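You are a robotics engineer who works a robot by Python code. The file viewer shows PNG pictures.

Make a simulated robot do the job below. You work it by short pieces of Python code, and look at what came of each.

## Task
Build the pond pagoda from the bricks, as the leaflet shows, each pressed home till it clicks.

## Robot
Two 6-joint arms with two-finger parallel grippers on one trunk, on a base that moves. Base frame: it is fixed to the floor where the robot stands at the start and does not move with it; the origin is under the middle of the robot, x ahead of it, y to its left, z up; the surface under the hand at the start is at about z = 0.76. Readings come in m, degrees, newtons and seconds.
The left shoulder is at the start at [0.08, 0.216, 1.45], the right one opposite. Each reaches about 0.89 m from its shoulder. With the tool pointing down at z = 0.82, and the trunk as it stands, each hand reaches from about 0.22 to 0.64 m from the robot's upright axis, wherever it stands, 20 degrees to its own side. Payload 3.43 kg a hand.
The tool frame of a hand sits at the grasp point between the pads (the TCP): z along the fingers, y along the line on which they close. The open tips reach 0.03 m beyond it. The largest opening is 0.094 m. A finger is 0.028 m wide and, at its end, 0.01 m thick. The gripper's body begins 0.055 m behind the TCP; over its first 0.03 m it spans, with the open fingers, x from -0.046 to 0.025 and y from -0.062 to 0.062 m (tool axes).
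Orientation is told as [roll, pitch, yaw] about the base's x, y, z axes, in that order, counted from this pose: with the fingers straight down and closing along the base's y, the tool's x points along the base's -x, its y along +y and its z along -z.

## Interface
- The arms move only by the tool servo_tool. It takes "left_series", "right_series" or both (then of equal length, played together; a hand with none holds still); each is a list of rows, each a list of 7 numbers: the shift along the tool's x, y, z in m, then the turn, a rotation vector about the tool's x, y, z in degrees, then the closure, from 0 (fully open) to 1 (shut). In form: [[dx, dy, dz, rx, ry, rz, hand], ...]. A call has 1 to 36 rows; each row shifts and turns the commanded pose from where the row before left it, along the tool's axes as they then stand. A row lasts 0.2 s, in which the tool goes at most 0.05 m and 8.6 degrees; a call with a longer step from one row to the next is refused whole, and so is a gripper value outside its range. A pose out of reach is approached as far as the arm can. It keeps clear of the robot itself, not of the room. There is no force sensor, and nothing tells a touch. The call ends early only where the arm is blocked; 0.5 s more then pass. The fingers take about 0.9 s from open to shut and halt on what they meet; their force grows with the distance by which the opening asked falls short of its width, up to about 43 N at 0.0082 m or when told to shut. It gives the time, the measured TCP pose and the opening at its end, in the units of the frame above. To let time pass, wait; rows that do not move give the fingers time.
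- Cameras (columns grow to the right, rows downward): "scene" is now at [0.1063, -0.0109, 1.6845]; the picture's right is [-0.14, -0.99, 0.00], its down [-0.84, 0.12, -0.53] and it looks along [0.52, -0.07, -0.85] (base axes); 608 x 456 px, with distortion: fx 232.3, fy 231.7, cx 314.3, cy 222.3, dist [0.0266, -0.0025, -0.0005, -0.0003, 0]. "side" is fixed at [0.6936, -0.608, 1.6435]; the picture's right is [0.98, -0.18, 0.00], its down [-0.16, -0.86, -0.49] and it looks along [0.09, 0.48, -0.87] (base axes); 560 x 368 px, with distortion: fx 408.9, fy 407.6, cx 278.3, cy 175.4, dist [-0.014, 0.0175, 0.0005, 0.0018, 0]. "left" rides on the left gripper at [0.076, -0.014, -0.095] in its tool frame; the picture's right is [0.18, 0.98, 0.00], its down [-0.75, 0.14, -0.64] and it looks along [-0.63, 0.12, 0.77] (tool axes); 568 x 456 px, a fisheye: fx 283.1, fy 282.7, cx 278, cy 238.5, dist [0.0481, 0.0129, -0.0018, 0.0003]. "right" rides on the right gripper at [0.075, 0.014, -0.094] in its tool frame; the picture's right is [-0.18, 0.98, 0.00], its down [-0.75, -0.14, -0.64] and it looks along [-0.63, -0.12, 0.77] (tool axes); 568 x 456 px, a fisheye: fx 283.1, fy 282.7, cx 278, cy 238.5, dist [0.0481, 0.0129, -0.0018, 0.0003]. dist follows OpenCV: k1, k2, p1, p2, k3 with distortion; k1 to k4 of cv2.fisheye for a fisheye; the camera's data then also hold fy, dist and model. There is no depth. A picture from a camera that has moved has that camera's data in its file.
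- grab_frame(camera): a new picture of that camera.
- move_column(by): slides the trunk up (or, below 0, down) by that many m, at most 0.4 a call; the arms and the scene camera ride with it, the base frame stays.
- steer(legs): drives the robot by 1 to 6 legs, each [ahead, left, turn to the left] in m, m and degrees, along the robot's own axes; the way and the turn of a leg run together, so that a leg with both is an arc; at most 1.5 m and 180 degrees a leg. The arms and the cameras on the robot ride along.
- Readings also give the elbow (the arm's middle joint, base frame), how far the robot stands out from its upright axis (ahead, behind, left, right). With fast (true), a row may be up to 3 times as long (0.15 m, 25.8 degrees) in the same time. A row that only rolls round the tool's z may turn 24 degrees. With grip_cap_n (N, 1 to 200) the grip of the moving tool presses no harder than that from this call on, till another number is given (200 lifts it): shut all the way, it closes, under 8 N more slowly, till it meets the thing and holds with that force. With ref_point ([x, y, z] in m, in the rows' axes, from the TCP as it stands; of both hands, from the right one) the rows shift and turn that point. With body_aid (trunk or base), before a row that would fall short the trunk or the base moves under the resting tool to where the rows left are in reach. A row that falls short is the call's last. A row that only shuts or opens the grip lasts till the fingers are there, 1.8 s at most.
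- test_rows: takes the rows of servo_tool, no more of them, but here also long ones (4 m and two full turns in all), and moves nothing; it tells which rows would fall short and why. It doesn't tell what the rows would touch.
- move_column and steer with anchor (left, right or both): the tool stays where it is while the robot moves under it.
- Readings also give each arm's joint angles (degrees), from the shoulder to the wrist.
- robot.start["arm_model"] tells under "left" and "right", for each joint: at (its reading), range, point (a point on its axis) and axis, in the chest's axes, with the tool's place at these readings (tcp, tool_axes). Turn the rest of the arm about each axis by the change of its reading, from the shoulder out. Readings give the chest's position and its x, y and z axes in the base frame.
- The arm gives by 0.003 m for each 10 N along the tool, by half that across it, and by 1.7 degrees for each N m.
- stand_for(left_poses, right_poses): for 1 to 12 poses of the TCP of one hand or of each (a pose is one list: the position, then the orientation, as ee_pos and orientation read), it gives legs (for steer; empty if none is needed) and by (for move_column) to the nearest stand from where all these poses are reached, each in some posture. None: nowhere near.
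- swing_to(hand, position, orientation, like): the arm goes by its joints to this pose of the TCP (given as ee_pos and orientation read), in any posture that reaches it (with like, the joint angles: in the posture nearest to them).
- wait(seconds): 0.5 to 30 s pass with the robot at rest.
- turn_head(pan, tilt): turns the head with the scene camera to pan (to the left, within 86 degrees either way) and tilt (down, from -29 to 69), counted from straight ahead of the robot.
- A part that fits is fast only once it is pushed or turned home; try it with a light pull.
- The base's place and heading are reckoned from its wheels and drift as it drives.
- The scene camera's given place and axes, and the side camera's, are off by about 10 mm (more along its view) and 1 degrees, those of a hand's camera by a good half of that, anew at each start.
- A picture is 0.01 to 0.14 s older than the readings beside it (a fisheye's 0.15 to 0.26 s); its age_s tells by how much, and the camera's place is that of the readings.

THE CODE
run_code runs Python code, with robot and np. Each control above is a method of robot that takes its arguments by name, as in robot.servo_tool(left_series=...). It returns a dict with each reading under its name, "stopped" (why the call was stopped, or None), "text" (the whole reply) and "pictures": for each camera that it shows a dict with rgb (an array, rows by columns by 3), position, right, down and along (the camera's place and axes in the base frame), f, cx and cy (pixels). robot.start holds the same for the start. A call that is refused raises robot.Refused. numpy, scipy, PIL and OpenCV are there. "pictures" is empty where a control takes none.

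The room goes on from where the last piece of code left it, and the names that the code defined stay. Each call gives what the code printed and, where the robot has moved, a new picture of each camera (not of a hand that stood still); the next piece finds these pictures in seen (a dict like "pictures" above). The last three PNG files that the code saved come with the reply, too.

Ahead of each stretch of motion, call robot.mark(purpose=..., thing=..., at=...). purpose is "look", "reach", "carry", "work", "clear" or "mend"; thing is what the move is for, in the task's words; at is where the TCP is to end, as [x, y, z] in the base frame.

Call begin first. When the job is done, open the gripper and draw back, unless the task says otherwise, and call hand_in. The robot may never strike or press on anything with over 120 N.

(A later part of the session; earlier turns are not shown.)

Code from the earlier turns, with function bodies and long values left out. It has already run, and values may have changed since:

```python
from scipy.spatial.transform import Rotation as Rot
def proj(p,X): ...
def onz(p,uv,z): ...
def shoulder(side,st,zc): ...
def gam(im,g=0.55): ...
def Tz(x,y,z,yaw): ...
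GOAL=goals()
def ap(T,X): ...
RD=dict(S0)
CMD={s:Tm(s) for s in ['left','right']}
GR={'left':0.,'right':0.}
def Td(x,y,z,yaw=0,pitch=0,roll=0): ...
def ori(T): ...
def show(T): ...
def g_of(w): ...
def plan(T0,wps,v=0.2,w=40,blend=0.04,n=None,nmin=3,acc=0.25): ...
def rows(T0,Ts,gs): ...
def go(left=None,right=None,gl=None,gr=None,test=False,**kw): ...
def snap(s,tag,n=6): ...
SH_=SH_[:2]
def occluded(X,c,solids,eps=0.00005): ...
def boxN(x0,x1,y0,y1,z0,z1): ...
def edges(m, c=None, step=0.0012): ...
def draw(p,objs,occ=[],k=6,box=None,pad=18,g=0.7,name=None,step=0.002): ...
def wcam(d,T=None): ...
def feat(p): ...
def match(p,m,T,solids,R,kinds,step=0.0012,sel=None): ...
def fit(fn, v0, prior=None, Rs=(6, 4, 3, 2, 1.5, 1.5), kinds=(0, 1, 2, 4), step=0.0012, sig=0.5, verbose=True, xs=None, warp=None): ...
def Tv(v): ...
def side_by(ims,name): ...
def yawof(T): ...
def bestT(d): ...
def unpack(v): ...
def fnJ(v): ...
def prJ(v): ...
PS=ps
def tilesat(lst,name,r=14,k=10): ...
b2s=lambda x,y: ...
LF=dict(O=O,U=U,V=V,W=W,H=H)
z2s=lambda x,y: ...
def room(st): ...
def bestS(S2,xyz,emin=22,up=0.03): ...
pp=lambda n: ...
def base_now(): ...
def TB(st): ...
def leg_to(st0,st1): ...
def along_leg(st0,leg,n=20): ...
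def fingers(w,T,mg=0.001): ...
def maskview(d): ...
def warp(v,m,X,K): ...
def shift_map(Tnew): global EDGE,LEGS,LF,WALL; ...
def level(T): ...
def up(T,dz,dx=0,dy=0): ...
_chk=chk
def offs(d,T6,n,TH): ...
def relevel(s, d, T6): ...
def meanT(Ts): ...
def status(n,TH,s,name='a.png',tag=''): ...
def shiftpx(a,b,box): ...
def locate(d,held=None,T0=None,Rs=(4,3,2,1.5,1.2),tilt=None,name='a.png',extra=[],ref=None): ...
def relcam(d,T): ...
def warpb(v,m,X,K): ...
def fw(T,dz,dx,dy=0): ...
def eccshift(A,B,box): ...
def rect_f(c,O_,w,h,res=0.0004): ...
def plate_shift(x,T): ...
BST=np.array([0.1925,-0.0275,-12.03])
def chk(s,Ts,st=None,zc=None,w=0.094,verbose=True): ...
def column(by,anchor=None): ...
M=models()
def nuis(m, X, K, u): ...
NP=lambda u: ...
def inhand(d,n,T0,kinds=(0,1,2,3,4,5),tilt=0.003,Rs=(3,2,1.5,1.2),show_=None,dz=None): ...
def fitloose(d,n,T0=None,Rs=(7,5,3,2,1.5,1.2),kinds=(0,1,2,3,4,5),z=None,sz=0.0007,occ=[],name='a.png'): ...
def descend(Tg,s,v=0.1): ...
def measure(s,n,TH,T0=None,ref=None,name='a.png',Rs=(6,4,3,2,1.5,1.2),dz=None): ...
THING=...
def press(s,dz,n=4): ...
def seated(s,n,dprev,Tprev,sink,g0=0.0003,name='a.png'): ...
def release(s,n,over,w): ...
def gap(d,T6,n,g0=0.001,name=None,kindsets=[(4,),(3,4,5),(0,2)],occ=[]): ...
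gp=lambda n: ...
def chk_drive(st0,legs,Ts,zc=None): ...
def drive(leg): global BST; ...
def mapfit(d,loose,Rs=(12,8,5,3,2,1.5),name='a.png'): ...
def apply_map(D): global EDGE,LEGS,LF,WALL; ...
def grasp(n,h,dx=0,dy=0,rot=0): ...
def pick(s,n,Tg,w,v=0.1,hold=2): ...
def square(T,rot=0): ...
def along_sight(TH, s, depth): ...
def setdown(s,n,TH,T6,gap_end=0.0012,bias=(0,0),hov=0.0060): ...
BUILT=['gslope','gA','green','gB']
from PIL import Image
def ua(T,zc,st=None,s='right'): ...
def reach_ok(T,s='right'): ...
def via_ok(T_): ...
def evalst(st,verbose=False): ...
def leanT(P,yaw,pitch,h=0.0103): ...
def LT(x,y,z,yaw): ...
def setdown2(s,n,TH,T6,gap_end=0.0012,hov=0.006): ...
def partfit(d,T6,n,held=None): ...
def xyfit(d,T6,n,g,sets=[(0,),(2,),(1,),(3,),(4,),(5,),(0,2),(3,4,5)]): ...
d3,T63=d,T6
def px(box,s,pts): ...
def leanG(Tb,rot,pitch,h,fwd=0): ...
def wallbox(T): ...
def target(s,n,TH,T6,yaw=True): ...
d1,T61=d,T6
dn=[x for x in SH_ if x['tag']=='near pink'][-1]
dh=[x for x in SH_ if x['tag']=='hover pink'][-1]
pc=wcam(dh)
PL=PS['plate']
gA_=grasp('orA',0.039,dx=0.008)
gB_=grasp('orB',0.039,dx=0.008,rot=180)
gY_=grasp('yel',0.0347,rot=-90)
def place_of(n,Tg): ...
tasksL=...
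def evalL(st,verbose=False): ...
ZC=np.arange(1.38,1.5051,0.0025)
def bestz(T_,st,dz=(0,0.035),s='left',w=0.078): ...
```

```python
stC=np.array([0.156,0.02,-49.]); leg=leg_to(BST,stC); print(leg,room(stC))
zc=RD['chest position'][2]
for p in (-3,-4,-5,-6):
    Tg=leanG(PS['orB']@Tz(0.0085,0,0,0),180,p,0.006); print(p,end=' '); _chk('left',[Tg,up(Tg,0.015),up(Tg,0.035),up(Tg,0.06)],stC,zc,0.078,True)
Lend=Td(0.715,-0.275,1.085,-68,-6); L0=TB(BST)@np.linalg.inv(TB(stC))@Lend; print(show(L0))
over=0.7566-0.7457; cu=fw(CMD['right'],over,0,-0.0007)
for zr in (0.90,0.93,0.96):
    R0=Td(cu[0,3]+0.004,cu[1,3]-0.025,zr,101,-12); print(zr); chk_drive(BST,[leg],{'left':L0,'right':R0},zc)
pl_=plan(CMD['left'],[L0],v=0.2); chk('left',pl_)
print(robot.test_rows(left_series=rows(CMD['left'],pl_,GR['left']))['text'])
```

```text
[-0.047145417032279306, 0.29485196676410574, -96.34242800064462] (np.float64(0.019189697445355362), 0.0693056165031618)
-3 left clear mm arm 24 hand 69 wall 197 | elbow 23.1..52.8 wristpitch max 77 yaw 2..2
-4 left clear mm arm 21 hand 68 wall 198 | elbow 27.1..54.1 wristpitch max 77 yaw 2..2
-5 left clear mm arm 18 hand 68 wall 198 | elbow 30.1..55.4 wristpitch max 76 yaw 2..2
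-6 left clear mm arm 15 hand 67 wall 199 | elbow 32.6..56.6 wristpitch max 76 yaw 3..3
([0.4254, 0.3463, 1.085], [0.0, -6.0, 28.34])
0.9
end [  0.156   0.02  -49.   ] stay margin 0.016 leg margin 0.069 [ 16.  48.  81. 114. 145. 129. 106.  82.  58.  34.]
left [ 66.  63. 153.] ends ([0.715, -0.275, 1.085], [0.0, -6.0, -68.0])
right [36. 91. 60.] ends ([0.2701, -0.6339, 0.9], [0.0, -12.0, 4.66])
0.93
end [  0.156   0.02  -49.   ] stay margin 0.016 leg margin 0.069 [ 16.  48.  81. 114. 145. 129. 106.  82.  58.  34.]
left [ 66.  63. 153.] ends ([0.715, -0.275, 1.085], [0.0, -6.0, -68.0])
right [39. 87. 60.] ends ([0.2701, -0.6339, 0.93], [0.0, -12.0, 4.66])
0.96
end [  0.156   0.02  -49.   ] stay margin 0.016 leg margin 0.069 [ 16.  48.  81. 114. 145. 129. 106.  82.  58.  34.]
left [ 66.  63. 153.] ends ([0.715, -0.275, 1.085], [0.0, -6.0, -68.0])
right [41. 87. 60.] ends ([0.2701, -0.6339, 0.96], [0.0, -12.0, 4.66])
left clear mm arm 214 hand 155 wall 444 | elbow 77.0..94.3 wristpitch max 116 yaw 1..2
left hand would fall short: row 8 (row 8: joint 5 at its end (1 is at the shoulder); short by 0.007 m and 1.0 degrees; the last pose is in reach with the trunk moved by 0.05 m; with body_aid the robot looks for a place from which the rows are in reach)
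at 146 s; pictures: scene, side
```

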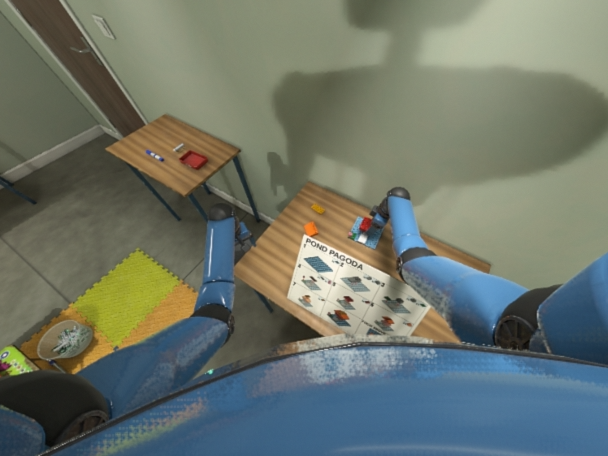

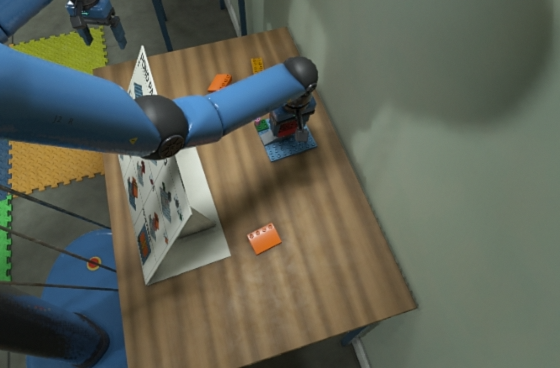

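```python
for zl in (0.93,0.96,0.99,1.02,1.05):
    Lend=Td(0.72,-0.28,zl,-70,-4); L0=TB(BST)@np.linalg.inv(TB(stC))@Lend; print(zl); chk_drive(BST,[leg],{'left':L0},zc); chk('left',[L0])
```

```text
0.93
end [  0.156   0.02  -49.   ] stay margin 0.016 leg margin 0.069 [ 16.  48.  81. 114. 145. 129. 106.  82.  58.  34.]
left [ 51.  46. 145.] ends ([0.72, -0.28, 0.93], [0.0, -4.0, -70.0])
left clear mm arm 233 hand 201 wall 437 | elbow 70.7..70.7 wristpitch max 92 yaw 2..2
0.96
end [  0.156   0.02  -49.   ] stay margin 0.016 leg margin 0.069 [ 16.  48.  81. 114. 145. 129. 106.  82.  58.  34.]
left [ 57.  47. 145.] ends ([0.72, -0.28, 0.96], [0.0, -4.0, -70.0])
left clear mm arm 240 hand 202 wall 437 | elbow 75.9..75.9 wristpitch max 97 yaw 2..2
0.99
end [  0.156   0.02  -49.   ] stay margin 0.016 leg margin 0.069 [ 16.  48.  81. 114. 145. 129. 106.  82.  58.  34.]
left [ 61.  48. 145.] ends ([0.72, -0.28, 0.99], [0.0, -4.0, -70.0])
left clear mm arm 247 hand 203 wall 437 | elbow 80.4..80.4 wristpitch max 102 yaw 2..2
1.02
end [  0.156   0.02  -49.   ] stay margin 0.016 leg margin 0.069 [ 16.  48.  81. 114. 145. 129. 106.  82.  58.  34.]
left [ 63.  48. 145.] ends ([0.72, -0.28, 1.02], [0.0, -4.0, -70.0])
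left clear mm arm 254 hand 205 wall 437 | elbow 84.3..84.3 wristpitch max 107 yaw 2..2
1.05
end [  0.156   0.02  -49.   ] stay margin 0.016 leg margin 0.069 [ 16.  48.  81. 114. 145. 129. 106.  82.  58.  34.]
left [ 65.  54. 145.] ends ([0.72, -0.28, 1.05], [0.0, -4.0, -70.0])
left clear mm arm 260 hand 209 wall 437 | elbow 87.6..87.6 wristpitch max 111 yaw 2..2
at 146 s; pictures: none, as the robot has not moved
```

```python
Lend=Td(0.72,-0.28,0.93,-72,-4); L0=TB(BST)@np.linalg.inv(TB(stC))@Lend; print(show(L0))
R0=Td(cu[0,3]+0.005,cu[1,3]-0.025,0.905,101,-12)
pr=plan(cu,[up(cu,0.028,0.001,-0.004),R0],v=0.12,blend=0.02,n=7); pl_=plan(CMD['left'],[L0],n=7)
chk('right',pr,w=0.078); chk('left',pl_)
t=robot.test_rows(left_series=rows(CMD['left'],pl_,GR['left']),right_series=rows(CMD['right'],pr,GR['right']))['text']; print(t)
if 'every row' in t:
    c0=CMD['right'].copy(); g0=GR['right']
    robot.mark(purpose='clear',thing=THING['redB'],at=R0[:3,3].round(4).tolist())
    go(right=[fw(c0,over*0.45,0,-0.0003),fw(c0,over*0.85,0,-0.0006),cu,cu],gr=[g0,g0,g0,g_of(0.078)])
    go(right=pr,left=pl_,gl=g_of(0.080))
    dR=snap('right','above reds'); T6=locate(dR,T0=T61,Rs=(6,4,3,2,1.5,1.2))
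    for n_ in ('redA','redB'): partfit(dR,T6,n_)
```

```text
([0.4299, 0.3518, 0.93], [0.0, -4.0, 24.34])
right clear mm arm 37 hand 198 wall 59 | elbow 51.9..68.5 wristpitch max 88 yaw -19..-17
left clear mm arm 214 hand 157 wall 437 | elbow 70.7..75.9 wristpitch max 93 yaw 1..2
every row is in reach
t 147.7 stopped None chest [0.1931, -0.2413, 1.4563] base [0.1898, -0.2413, 47.1]
  left ([0.3967, 0.3018, 0.895], [0.0, 0.4, 71.2]) w 0.0844 err mm [-0.8 -1.2  0.3] [-0.38  0.13 -0.17] [0.5, 16.7, 0.0, 76.6, 0.1, -93.6, 23.4]
  right ([0.8265, -0.0317, 0.8473], [-0.1, -11.8, 100.9]) w 0.0777 err mm [-0.8 -0.4  0.5] [-0.18 -0.13 -0.25] [16.3, 26.8, 0.0, 51.3, 11.4, -74.2, -72.7]
t 149.7 stopped None chest [0.1931, -0.2414, 1.4563] base [0.1898, -0.2413, 47.1]
  left ([0.4292, 0.3507, 0.9305], [-0.2, -4.0, 24.1]) w 0.0794 err mm [-0.7 -1.1  0.5] [-0.18 -0.08 -0.26] [2.1, 24.4, 0.0, 71.1, 1.9, -92.0, -25.2]
  right ([0.831, -0.0551, 0.9059], [-0.1, -11.8, 100.9]) w 0.0777 err mm [-1.3  1.2  0.9] [-0.18 -0.13 -0.12] [19.1, 22.6, 0.0, 68.9, 11.2, -87.8, -72.8]
fit [(0, 0, 1384, 0.18), (0, 1, 80, 0.29), (0, 2, 20, 0.4), (0, 3, 103, 0.27), (0, 4, 1, 0.89), (0, 5, 27, 0.42), (0, 6, 45, 0.24), (0, 7, 405, 0.29), (0, 8, 444, 0.31)]
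plate [ 0.8234 -0.0081  0.7566] yaw 10.99 tilt [ 0.34 -0.1 ] sd [0.09 0.16 0.24]
redA [((4,), [0.18, 0.02], 125), ((3, 4, 5), [0.14, -0.07], 306), ((0, 2), [-0.21, -1.11], 152)]
redB [((4,), [0.01, -0.12], 128), ((3, 4, 5), [-0.0, -0.11], 321), ((0, 2), [0.47, 0.11], 166)]
at 150 s; pictures: scene, right, left, side, a.png
```

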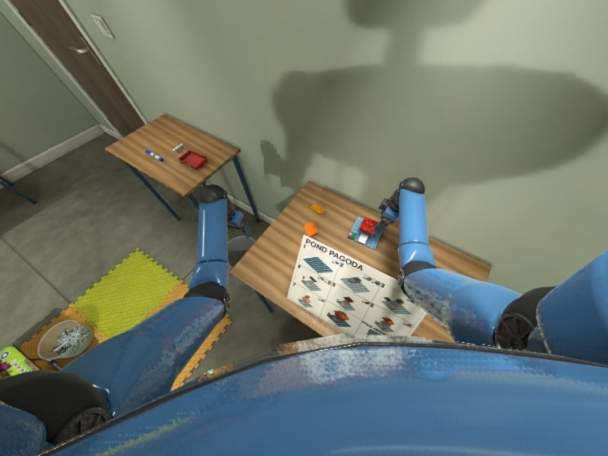

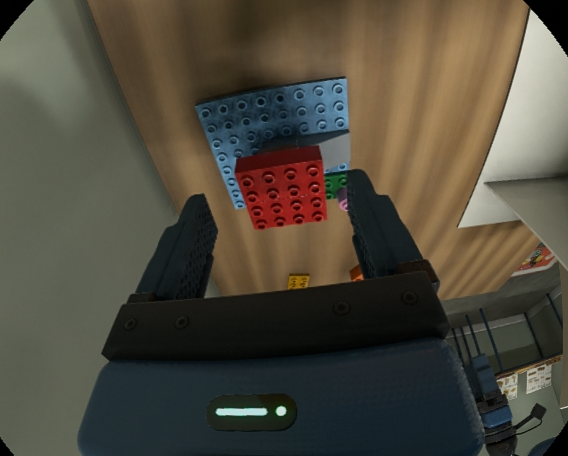

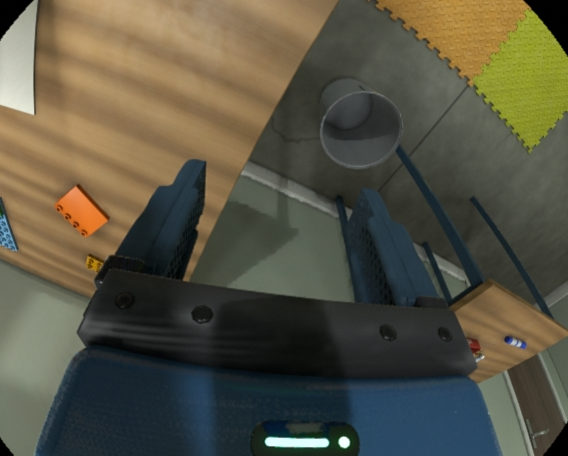

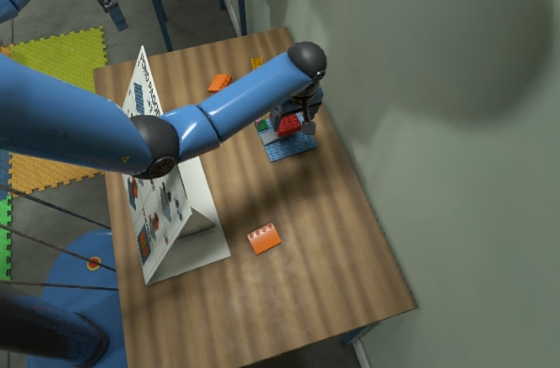

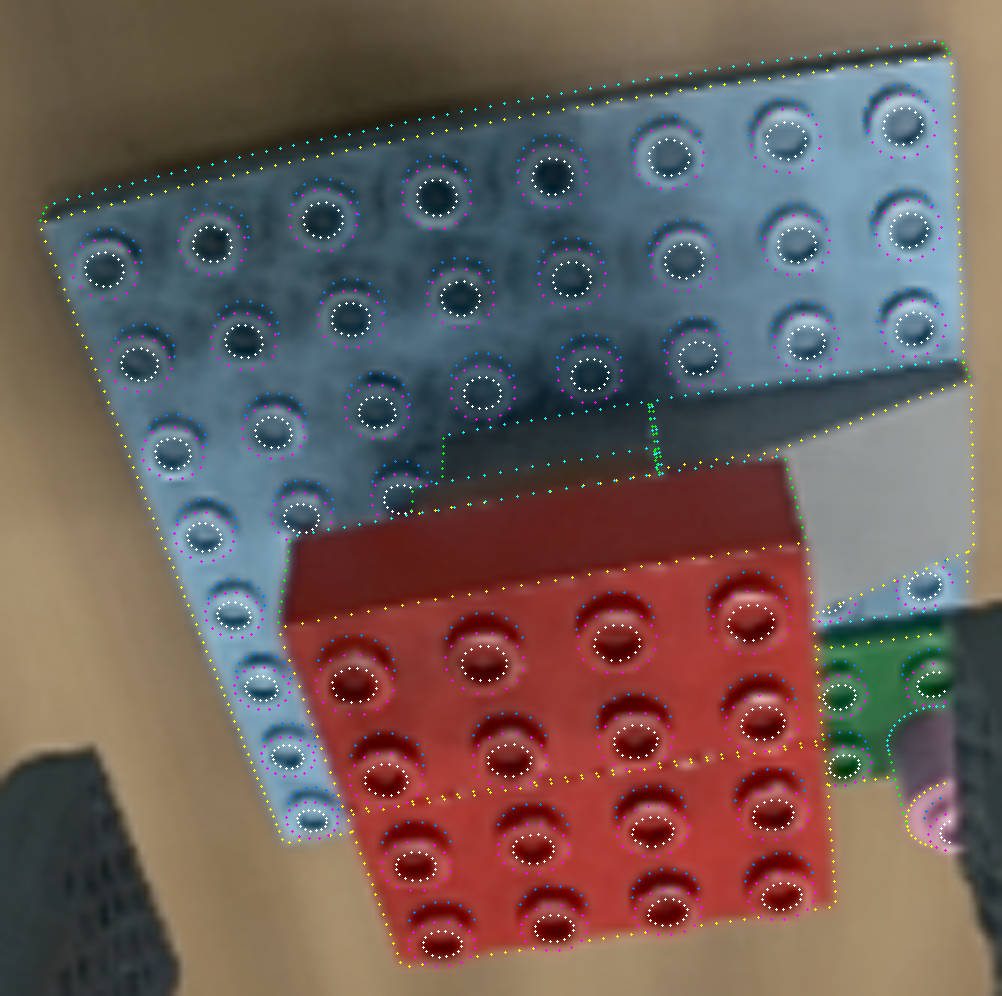

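```python
PS['plate']=Tz(0.8238,-0.0098,0.7560,11.05)
chk_drive(BST,[leg],{'left':CMD['left'],'right':CMD['right']},zc)
robot.mark(purpose='reach',thing=THING['orB'],at=[0.72,-0.28,0.795])
drive(leg)
d=snap('left','stand C')
```

```text
end [  0.156   0.02  -49.   ] stay margin 0.016 leg margin 0.069 [ 16.  48.  81. 114. 145. 129. 106.  82.  58.  34.]
left [ 51.  47. 144.] ends ([0.72, -0.28, 0.93], [0.0, -4.0, -72.0])
right [37. 90. 59.] ends ([0.27, -0.6349, 0.905], [0.0, -12.0, 4.66])
None [0.1519, 0.0234, -47.8]
[ 0.194  -0.2419 47.3424] [  0.1523   0.0243 -47.8088]
t 154.1 stopped None chest [0.1523, 0.0243, 1.4568] base [0.1519, 0.0234, -47.8]
  left ([0.7219, -0.2632, 0.9311], [-0.2, -4.0, -71.0]) w 0.0794 err mm [-0.5  0.7  1.1] [-0.07  0.19 -0.21] [2.1, 24.4, 0.0, 71.1, 1.8, -92.0, -25.1]
  right ([0.2808, -0.628, 0.906], [-0.2, -11.7, 5.8]) w 0.0777 err mm [1.  0.1 1. ] [-0.23  0.28 -0.09] [19.1, 22.5, 0.0, 68.8, 11.2, -87.7, -72.8]
at 154 s; pictures: scene, right, left, side
```

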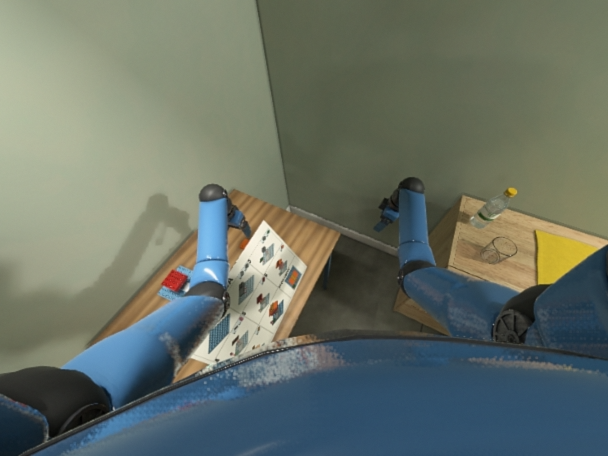

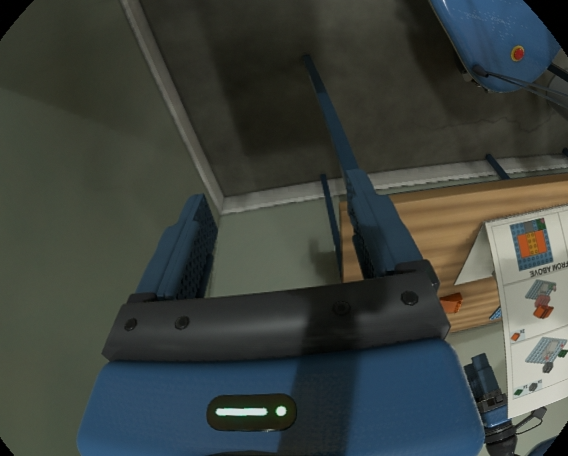

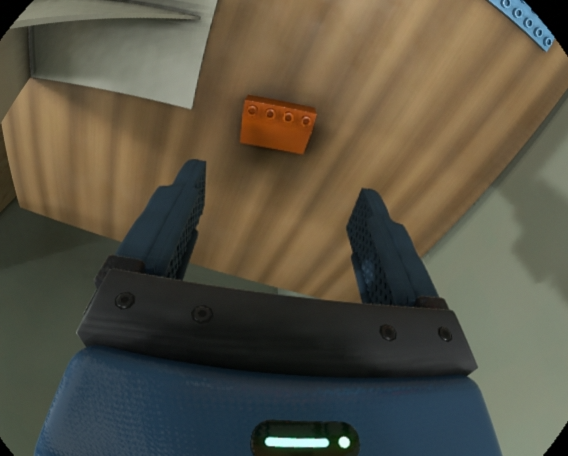

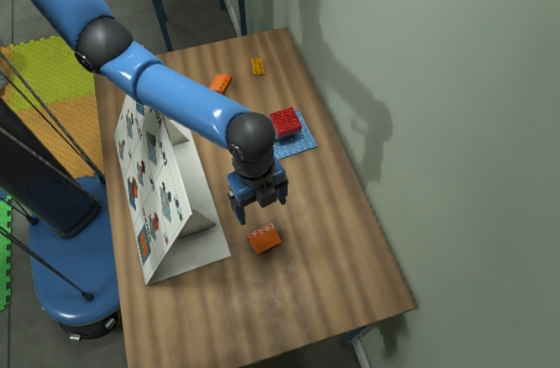

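```python
pc=wcam(d)
q=proj(pc,ap(PS['orB'],np.array([[0.016,-0.024,0.0235],[0.016,0.024,0.0235]]))); print(q)
P=onz(pc,np.array([[252.3,110.5],[305.5,121.]]),0.756+0.0235); print(P, ap(PS['orB'],np.array([[0.016,-0.024,0.0235],[0.016,0.024,0.0235]])))
c=onz(pc,np.array([[548.,51.]]),0.756+0.0064); print(c, ap(PS['plate'],np.array([[0.064,-0.064,0.0064]])))
D,v=mapfit(d,['orB'])
```

```text
[[299.8761 126.1223]
 [246.0737 115.6225]]
[[ 0.6971 -0.2728  0.7795]
 [ 0.7418 -0.2583  0.7795]] [[ 0.7402 -0.2649  0.7795]
 [ 0.6945 -0.2796  0.7795]]
[[ 0.9025 -0.0491  0.7624]] [[ 0.8989 -0.0603  0.7624]]
fit [(0, 0, 85, 1.16), (0, 9, 159, 0.39)]
[ 0.0008  0.0078  0.0028 -0.0103 -0.0004  0.0063] [0.0005 0.0003 0.0009 0.0064 0.0083 0.003 ]
fit [(0, 0, 73, 0.12), (0, 9, 223, 0.32)]
[ 0.0011  0.007   0.0021 -0.0109 -0.0033  0.0053] [0.0009 0.0008 0.0012 0.0065 0.0079 0.0052]
[[0.4, 0.0, 0.0]]
at 154 s; pictures: a.png
```

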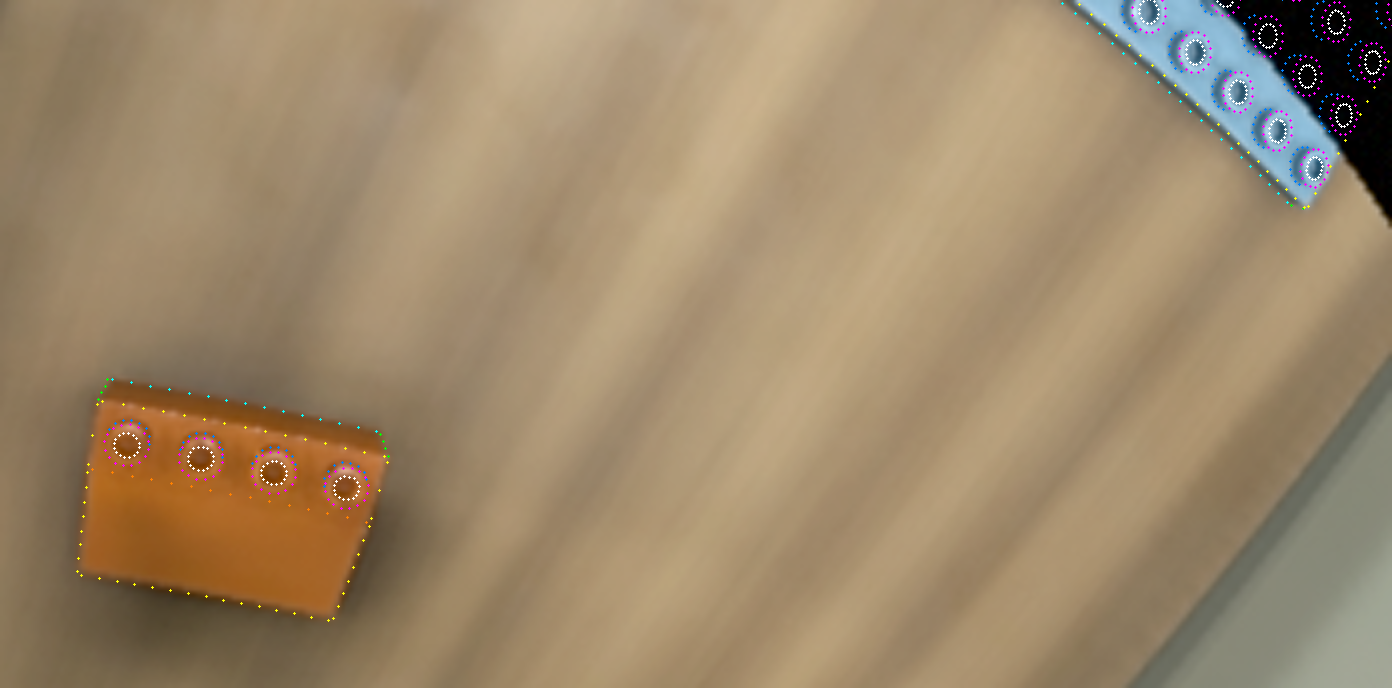

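```python
apply_map(D)
for n_ in PS: PS[n_][2,3]=0.7560
print(show(PS['plate']),room(BST))
Tb=fitloose(d,'orB',name=None); Tb2=fitloose(d,'orB',name=None,sz=0.01)
PS['orB']=Tz(*Tb[:2,3],0.756,yawof(Tb))
zc=RD['chest position'][2]
for p in (-3,-4,-5):
    Tg=leanG(PS['orB']@Tz(0.0085,0,0,0),180,p,0.006); o=chk('left',[Tg,up(Tg,0.015),up(Tg,0.035),up(Tg,0.06),up(Tg,0.1)],w=0.078,verbose=False); print(p,(o[:,0]*1000).round(),(o[:,1]*1000).round(),o[:,3].round())
    print(robot.test_rows(left_series=rows(CMD['left'],[Tg],GR['left']))['text'])
for k,(T_,dz) in tasksL.items(): print(k,bestz(Tz(0.0011,0.007,0,0)@T_,BST,dz))
```

```text
([0.8244, -0.0027, 0.756], [-180.0, 0.0, -168.65]) (np.float64(0.023243641330147936), 0.06971213854917867)
orB [ 0.7245 -0.2812  0.7566] yaw 108.20 sd [0.2  0.27 0.66] nuis [ 0.21  0.02 -0.15  0.64] n 427 med 0.34
orB [ 0.7241 -0.2801  0.7605] yaw 108.18 sd [0.34 0.67 1.96] nuis [ 0.13  0.   -0.15  0.68] n 432 med 0.41
-3 [-1000.    29.    29.    34.    45.] [-1000.    73.    77.    75.    55.] [-1. 29. 41. 50. 61.]
every row is in reach
-4 [34. 25. 26. 32. 44.] [68. 72. 77. 75. 54.] [15. 32. 42. 51. 62.]
every row is in reach
-5 [26. 22. 24. 29. 42.] [68. 72. 76. 75. 54.] [23. 35. 44. 53. 63.]
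every row is in reach
orApick (25, np.float64(1.505), 137)
orAplace (72, np.float64(1.505), 198)
orBpick (19, np.float64(1.435), 70)
orBplace (80, np.float64(1.505), 199)
yelpick (90, np.float64(1.505), 220)
yelplace (75, np.float64(1.505), 197)
at 154 s; pictures: scene, side
```

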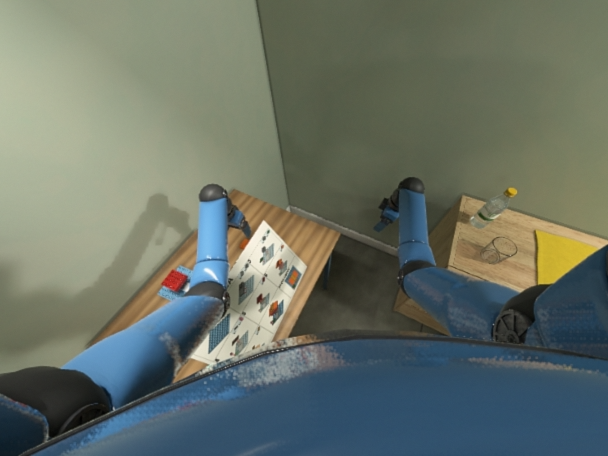

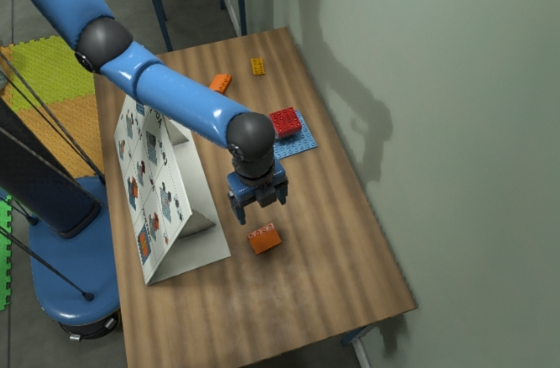

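```python
Tg=leanG(PS['orB']@Tz(0.007,0,0,0),180,-5,0.006); Th=up(Tg,0.03)
pth=plan(CMD['left'],[up(Th,0.04,0,0.002),Th],v=0.17,blend=0.03); chk('left',pth+[Tg],w=0.08)
robot.mark(purpose='reach',thing=THING['orB'],at=Tg[:3,3].round(4).tolist())
go(left=pth+[Th]*2)
d=snap('left','hover orB'); Tb2=fitloose(d,'orB',name=None,sz=0.01); Tb=fitloose(d,'orB',name='a.png')
```

```text
left clear mm arm 24 hand 49 wall 196 | elbow 20.6..68.9 wristpitch max 90 yaw 2..2
t 155.6 stopped None chest [0.1527, 0.0238, 1.4568] base [0.1519, 0.0233, -47.8]
  left ([0.7199, -0.2717, 0.8258], [-0.0, -4.7, -71.8]) w 0.0794 err mm [-1.6  0.1  1.1] [ 0.28  0.09 -0.  ] [1.5, 29.8, 0.0, 42.8, 2.2, -68.4, -26.2]
  right ([0.2824, -0.629, 0.907], [-0.1, -11.8, 6.0]) w 0.0777 err mm [ 2.6 -0.9  2. ] [-0.12  0.19  0.13] [19.1, 22.6, 0.0, 68.8, 11.2, -87.7, -72.8]
orB [ 0.724  -0.2818  0.7581] yaw 107.49 sd [0.28 0.53 0.92] nuis [0.05 0.01 0.01 0.59] n 409 med 0.38
orB [ 0.7242 -0.2826  0.7567] yaw 107.58 sd [0.2  0.34 0.56] nuis [0.1  0.04 0.01 0.41] n 410 med 0.4
at 156 s; pictures: scene, left, side, a.png
```

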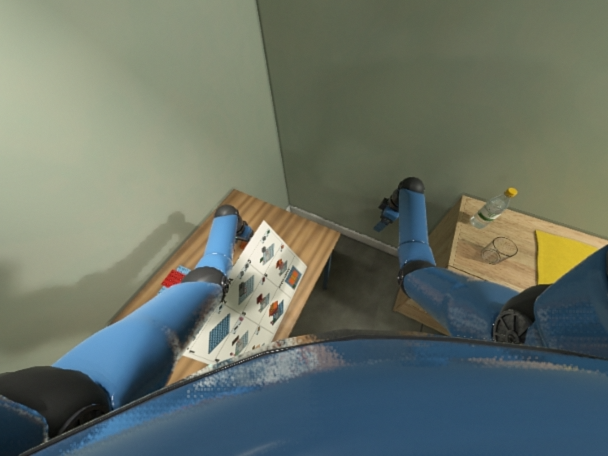

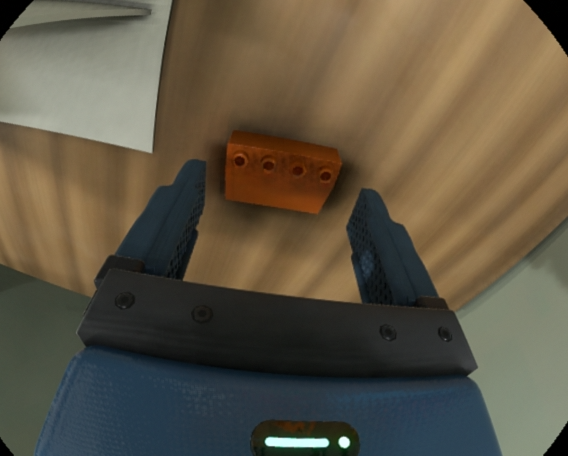

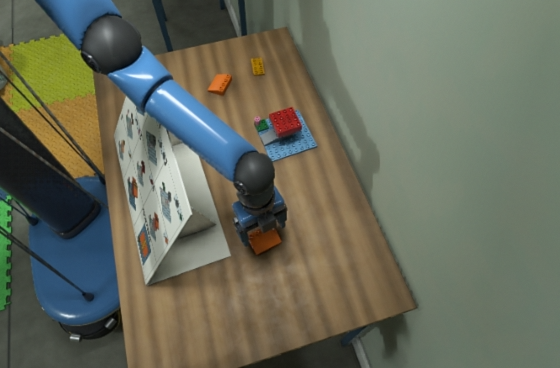

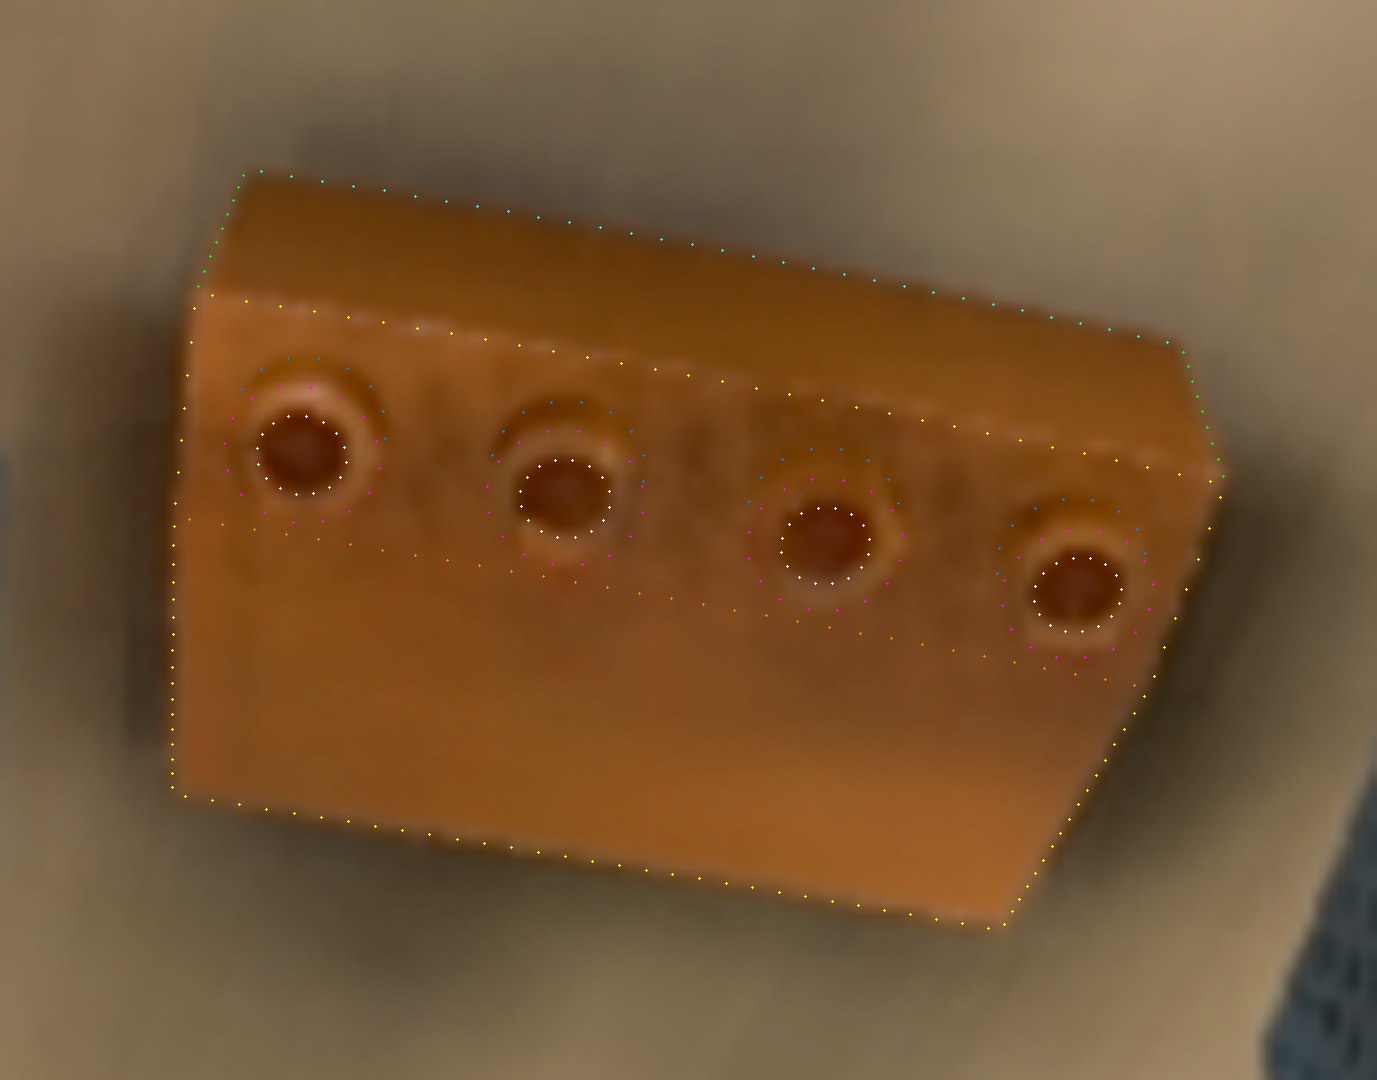

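```python
PS['orB']=Tz(0.7242,-0.2826,0.7566,107.6)
Tg=leanG(PS['orB']@Tz(0.0072,0,0,0),180,-5,0.0065)
t=robot.test_rows(left_series=rows(CMD['left'],[Tg],GR['left']))['text']; print(t)
if 'every row' in t:
    d,THg=pick('left','orB',Tg,0.0635)
    THn=np.linalg.inv(Tg)@PS['orB']; print(THn[:3,3]*1000, np.degrees(Rot.from_matrix(np.diag([-1.,1,-1])@THn[:3,:3]).as_euler('xyz')))
    dg=d
```

```text
every row is in reach
left clear mm arm 23 hand 68 wall 198 | elbow 21.1..38.1 wristpitch max 65 yaw 2..2
t 157.6 stopped None chest [0.1528, 0.0238, 1.4568] base [0.1519, 0.0233, -47.8]
  left ([0.7199, -0.2728, 0.7959], [0.1, -4.7, -72.3]) w 0.0623 err mm [-1.3  0.2  0.1] [ 0.32 -0.    0.11] [1.4, 37.1, 0.0, 23.3, 2.5, -56.2, -27.2]
  right ([0.2825, -0.6291, 0.9071], [-0.1, -11.8, 6.0]) w 0.0777 err mm [ 2.7 -1.   2.1] [-0.12  0.19  0.13] [19.1, 22.6, 0.0, 68.8, 11.2, -87.7, -72.8]
in hand orB [-6.46  0.29 40.31] rot [  0.01  -5.03 179.88] sd [0.55 0.15 0.72] nuis [-0.09  0.08  0.05  0.19] n 367 med 0.30
[-6.6061  0.     39.9028] [  0.  -5. 180.]
at 158 s; pictures: scene, left, side, b.png
```

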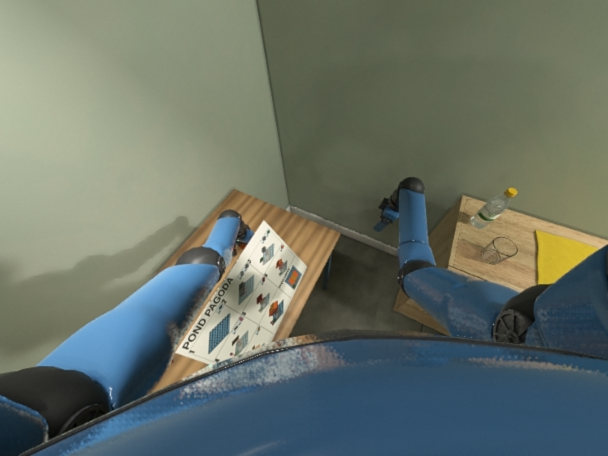

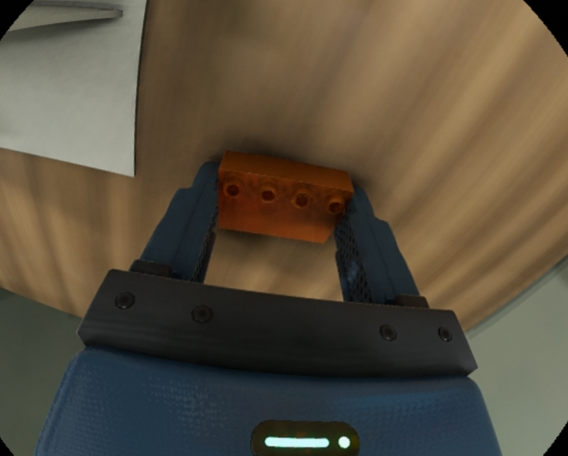

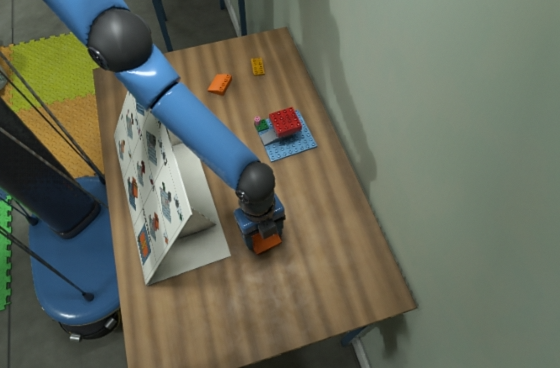

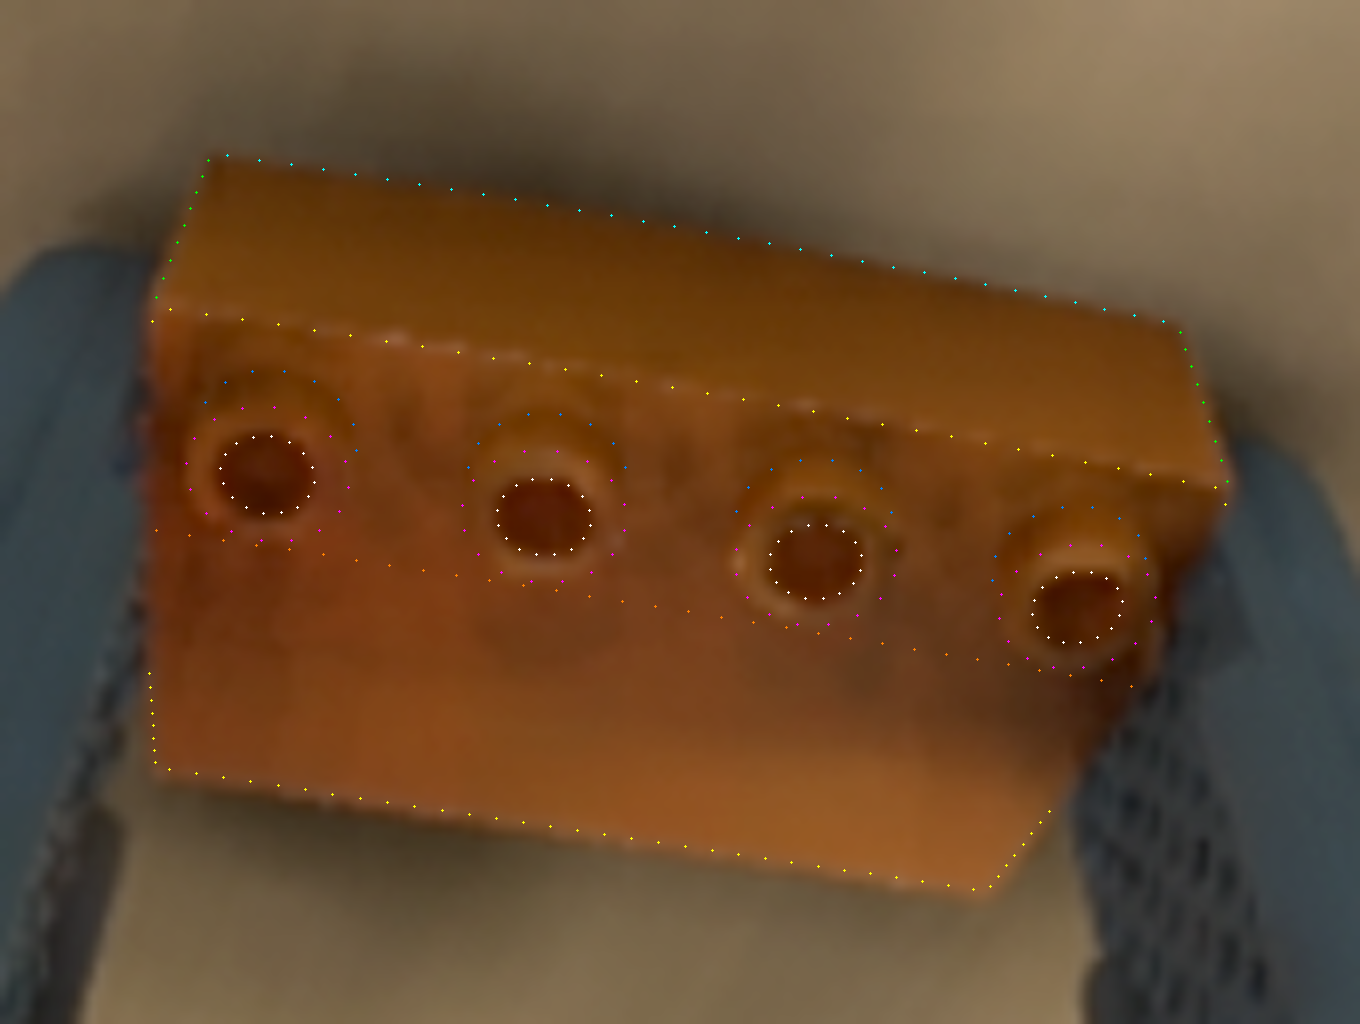

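```python
PS['plate'][2,3]=0.7568
Tt=PS['plate']@GOAL['orB']@np.linalg.inv(THg); Tt=Td(*Tt[:3,3],ori(Tt)[2],-5); print(Tt[:3,3],ori(Tt))
c0=CMD['left']; Th=up(Tt,0.010)
wps=[up(c0,0.05,0.008,0.003),Td(0.775,-0.185,0.885,-75,-5),fw(Tt,0.026,-0.004,-0.04),up(Tt,0.018),Th]
pth=plan(c0,wps,v=0.2,w=42,blend=0.035); n=len(pth)
o=chk('left',pth+[up(Tt,-0.018)],w=0.064)
for P,a in zip(pth,o): print(P[:3,3].round(3),ori(P).round(0),(a[:3]*1000).round(0),a[3:].round(0),((np.linalg.inv(PS['plate'])@P@THg)[:3,3]*1000).round())
t=robot.test_rows(left_series=rows(CMD['left'],pth+[up(Tt,-0.018)],GR['left']))['text']; print(t)
if 'every row' in t and o[:,:3].min()>0.02:
    robot.mark(purpose='carry',thing=THING['orB'],at=Tt[:3,3].round(4).tolist())
    go(left=pth+[Th]*4)
    d,TH,T6,E=measure('left','orB',THg,Rs=(10,7,5,3,2,1.5,1.2))
    partfit(d,T6,'redA',('orB',TH)); partfit(d,T6,'redB',('orB',TH))
```

```text
[ 0.8268 -0.0161  0.8668] [ -0.      -5.     -78.5252]
left clear mm arm 26 hand 71 wall 63 | elbow 27.1..70.4 wristpitch max 88 yaw 2..34
[ 0.722 -0.273  0.802] [ -0.  -5. -72.] [ 26.  71. 197.] [27. 58.  2.] [-152. -254.    5.]
[ 0.725 -0.272  0.819] [ -0.  -5. -72.] [ 26.  78. 194.] [37. 65.  2.] [-149. -254.   23.]
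[ 0.733 -0.262  0.845] [  0.  -5. -73.] [ 32.  87. 185.] [49. 73.  3.] [-139. -246.   48.]
[ 0.749 -0.233  0.863] [ -0.  -5. -74.] [ 34. 100. 165.] [57. 78.  7.] [-118. -221.   67.]
[ 0.766 -0.201  0.877] [  0.  -5. -74.] [ 35. 113. 145.] [63. 82. 11.] [ -95. -193.   80.]
[ 0.782 -0.168  0.885] [  0.  -5. -75.] [ 34. 131. 125.] [66. 85. 16.] [ -73. -164.   89.]
[ 0.798 -0.133  0.888] [  0.  -5. -76.] [ 33. 151. 106.] [68. 86. 20.] [ -51. -132.   92.]
[ 0.813 -0.098  0.89 ] [ -0.  -5. -77.] [ 32. 171.  87.] [69. 87. 25.] [ -30. -101.   94.]
[ 0.826 -0.062  0.891] [  0.  -5. -78.] [ 32. 190.  69.] [69. 88. 29.] [-10. -69.  95.]
[ 0.828 -0.033  0.888] [ -0.  -5. -79.] [ 29. 198.  63.] [70. 88. 32.] [ -2. -41.  92.]
[ 0.827 -0.017  0.882] [ -0.  -5. -79.] [ 26. 200.  63.] [70. 87. 34.] [ -0. -24.  86.]
[ 0.827 -0.016  0.877] [ -0.  -5. -79.] [ 26. 202.  63.] [69. 86. 34.] [ -0. -24.  80.]
every row is in reach
t 160.9 stopped None chest [0.1527, 0.0239, 1.4568] base [0.1519, 0.0233, -47.8]
  left ([0.8266, -0.0154, 0.877], [-0.2, -4.9, -78.5]) w 0.0623 err mm [-0.2  0.7  0.2] [0.06 0.22 0.01] [34.4, 19.1, 0.0, 69.5, 4.4, -86.9, -65.4]
  right ([0.2824, -0.629, 0.9071], [-0.1, -11.8, 6.0]) w 0.0777 err mm [ 2.6 -0.9  2.1] [-0.12  0.19  0.13] [19.1, 22.6, 0.0, 68.8, 11.2, -87.7, -72.8]
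in hand orB [-6.12  0.38 39.71] rot [  0.02  -5.04 179.84] sd [0.56 0.16 0.72] nuis [ 0.    0.03  0.01 -0.32] n 360 med 0.33
fit [(0, 0, 1104, 0.31), (0, 1, 57, 0.27), (0, 3, 187, 0.38), (0, 5, 3, 0.55), (0, 6, 85, 0.52), (0, 7, 364, 0.54), (0, 8, 24, 0.47)]
plate [ 0.8238 -0.004   0.7571] yaw 11.38 tilt [1.59 0.13] sd [0.08 0.09 0.24]
brick rel. to its seat mm [ 3.82 -0.71 10.86] deg [-0.12  1.56 -0.07]
redA [((4,), [-0.13, 1.31], 124), ((3, 4, 5), [-0.15, 0.69], 288), ((0, 2), [0.13, 1.21], 144)]
redB [None, None, ((0, 2), [0.12, 1.47], 71)]
at 161 s; pictures: scene, left, side, a.png
```

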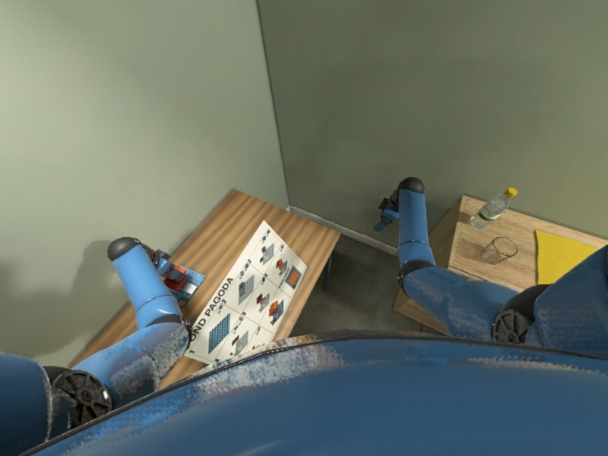

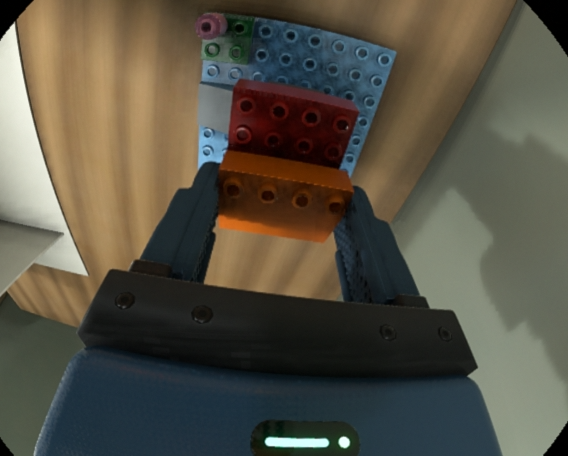

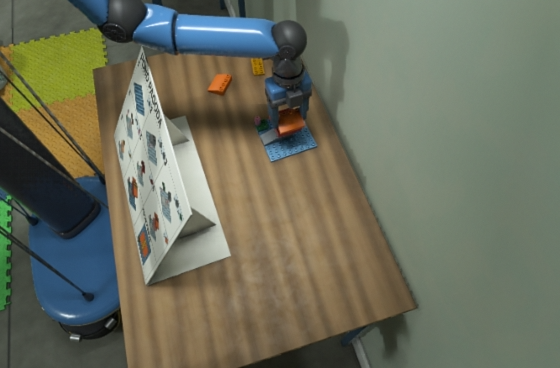

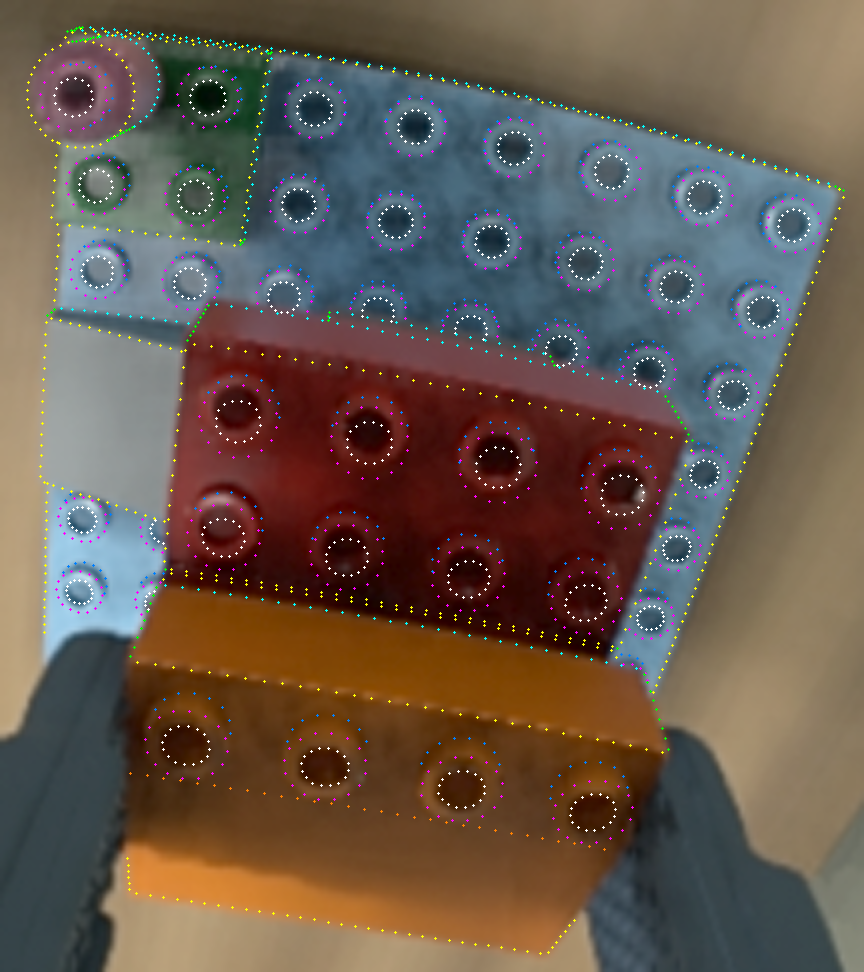

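```python
T6=locate(d,('orB',TH),T0=Tz(0.8238,-0.0035,0.757,11.38),Rs=(3,2,1.5,1.2),tilt=0.001,name=None); offs(d,T6,'orB',TH)
partfit(d,T6,'redA',('orB',TH))
T6=locate(d,('orB',TH),T0=T6,Rs=(2,1.5,1.2),tilt=0.02); offs(d,T6,'orB',TH)
partfit(d,T6,'redA',('orB',TH))
```

```text
fit [(0, 0, 1077, 0.23), (0, 1, 57, 0.16), (0, 3, 195, 0.41), (0, 5, 8, 0.56), (0, 6, 101, 0.33), (0, 7, 411, 0.56), (0, 8, 50, 0.47)]
plate [ 0.824  -0.0043  0.7569] yaw 11.41 tilt [ 0.02 -0.01] sd [0.07 0.07 0.2 ]
brick rel. to its seat mm [ 2.   -0.83 10.44] deg [ 0.02 -0.01 -0.1 ]
redA [((4,), [-0.34, -0.24], 127), ((3, 4, 5), [-0.29, -0.32], 309), ((0, 2), [0.05, -0.66], 153)]
fit [(0, 0, 1094, 0.23), (0, 1, 57, 0.23), (0, 3, 195, 0.4), (0, 5, 8, 0.64), (0, 6, 99, 0.35), (0, 7, 428, 0.38), (0, 8, 43, 0.45)]
plate [ 0.824  -0.0042  0.7567] yaw 11.42 tilt [ 0.42 -0.15] sd [0.07 0.08 0.22]
brick rel. to its seat mm [ 2.47 -1.02 10.81] deg [ 0.16  0.38 -0.11]
redA [((4,), [-0.17, 0.16], 127), ((3, 4, 5), [-0.1, 0.06], 310), ((0, 2), [0.2, -0.27], 156)]
at 161 s; pictures: a.png
```

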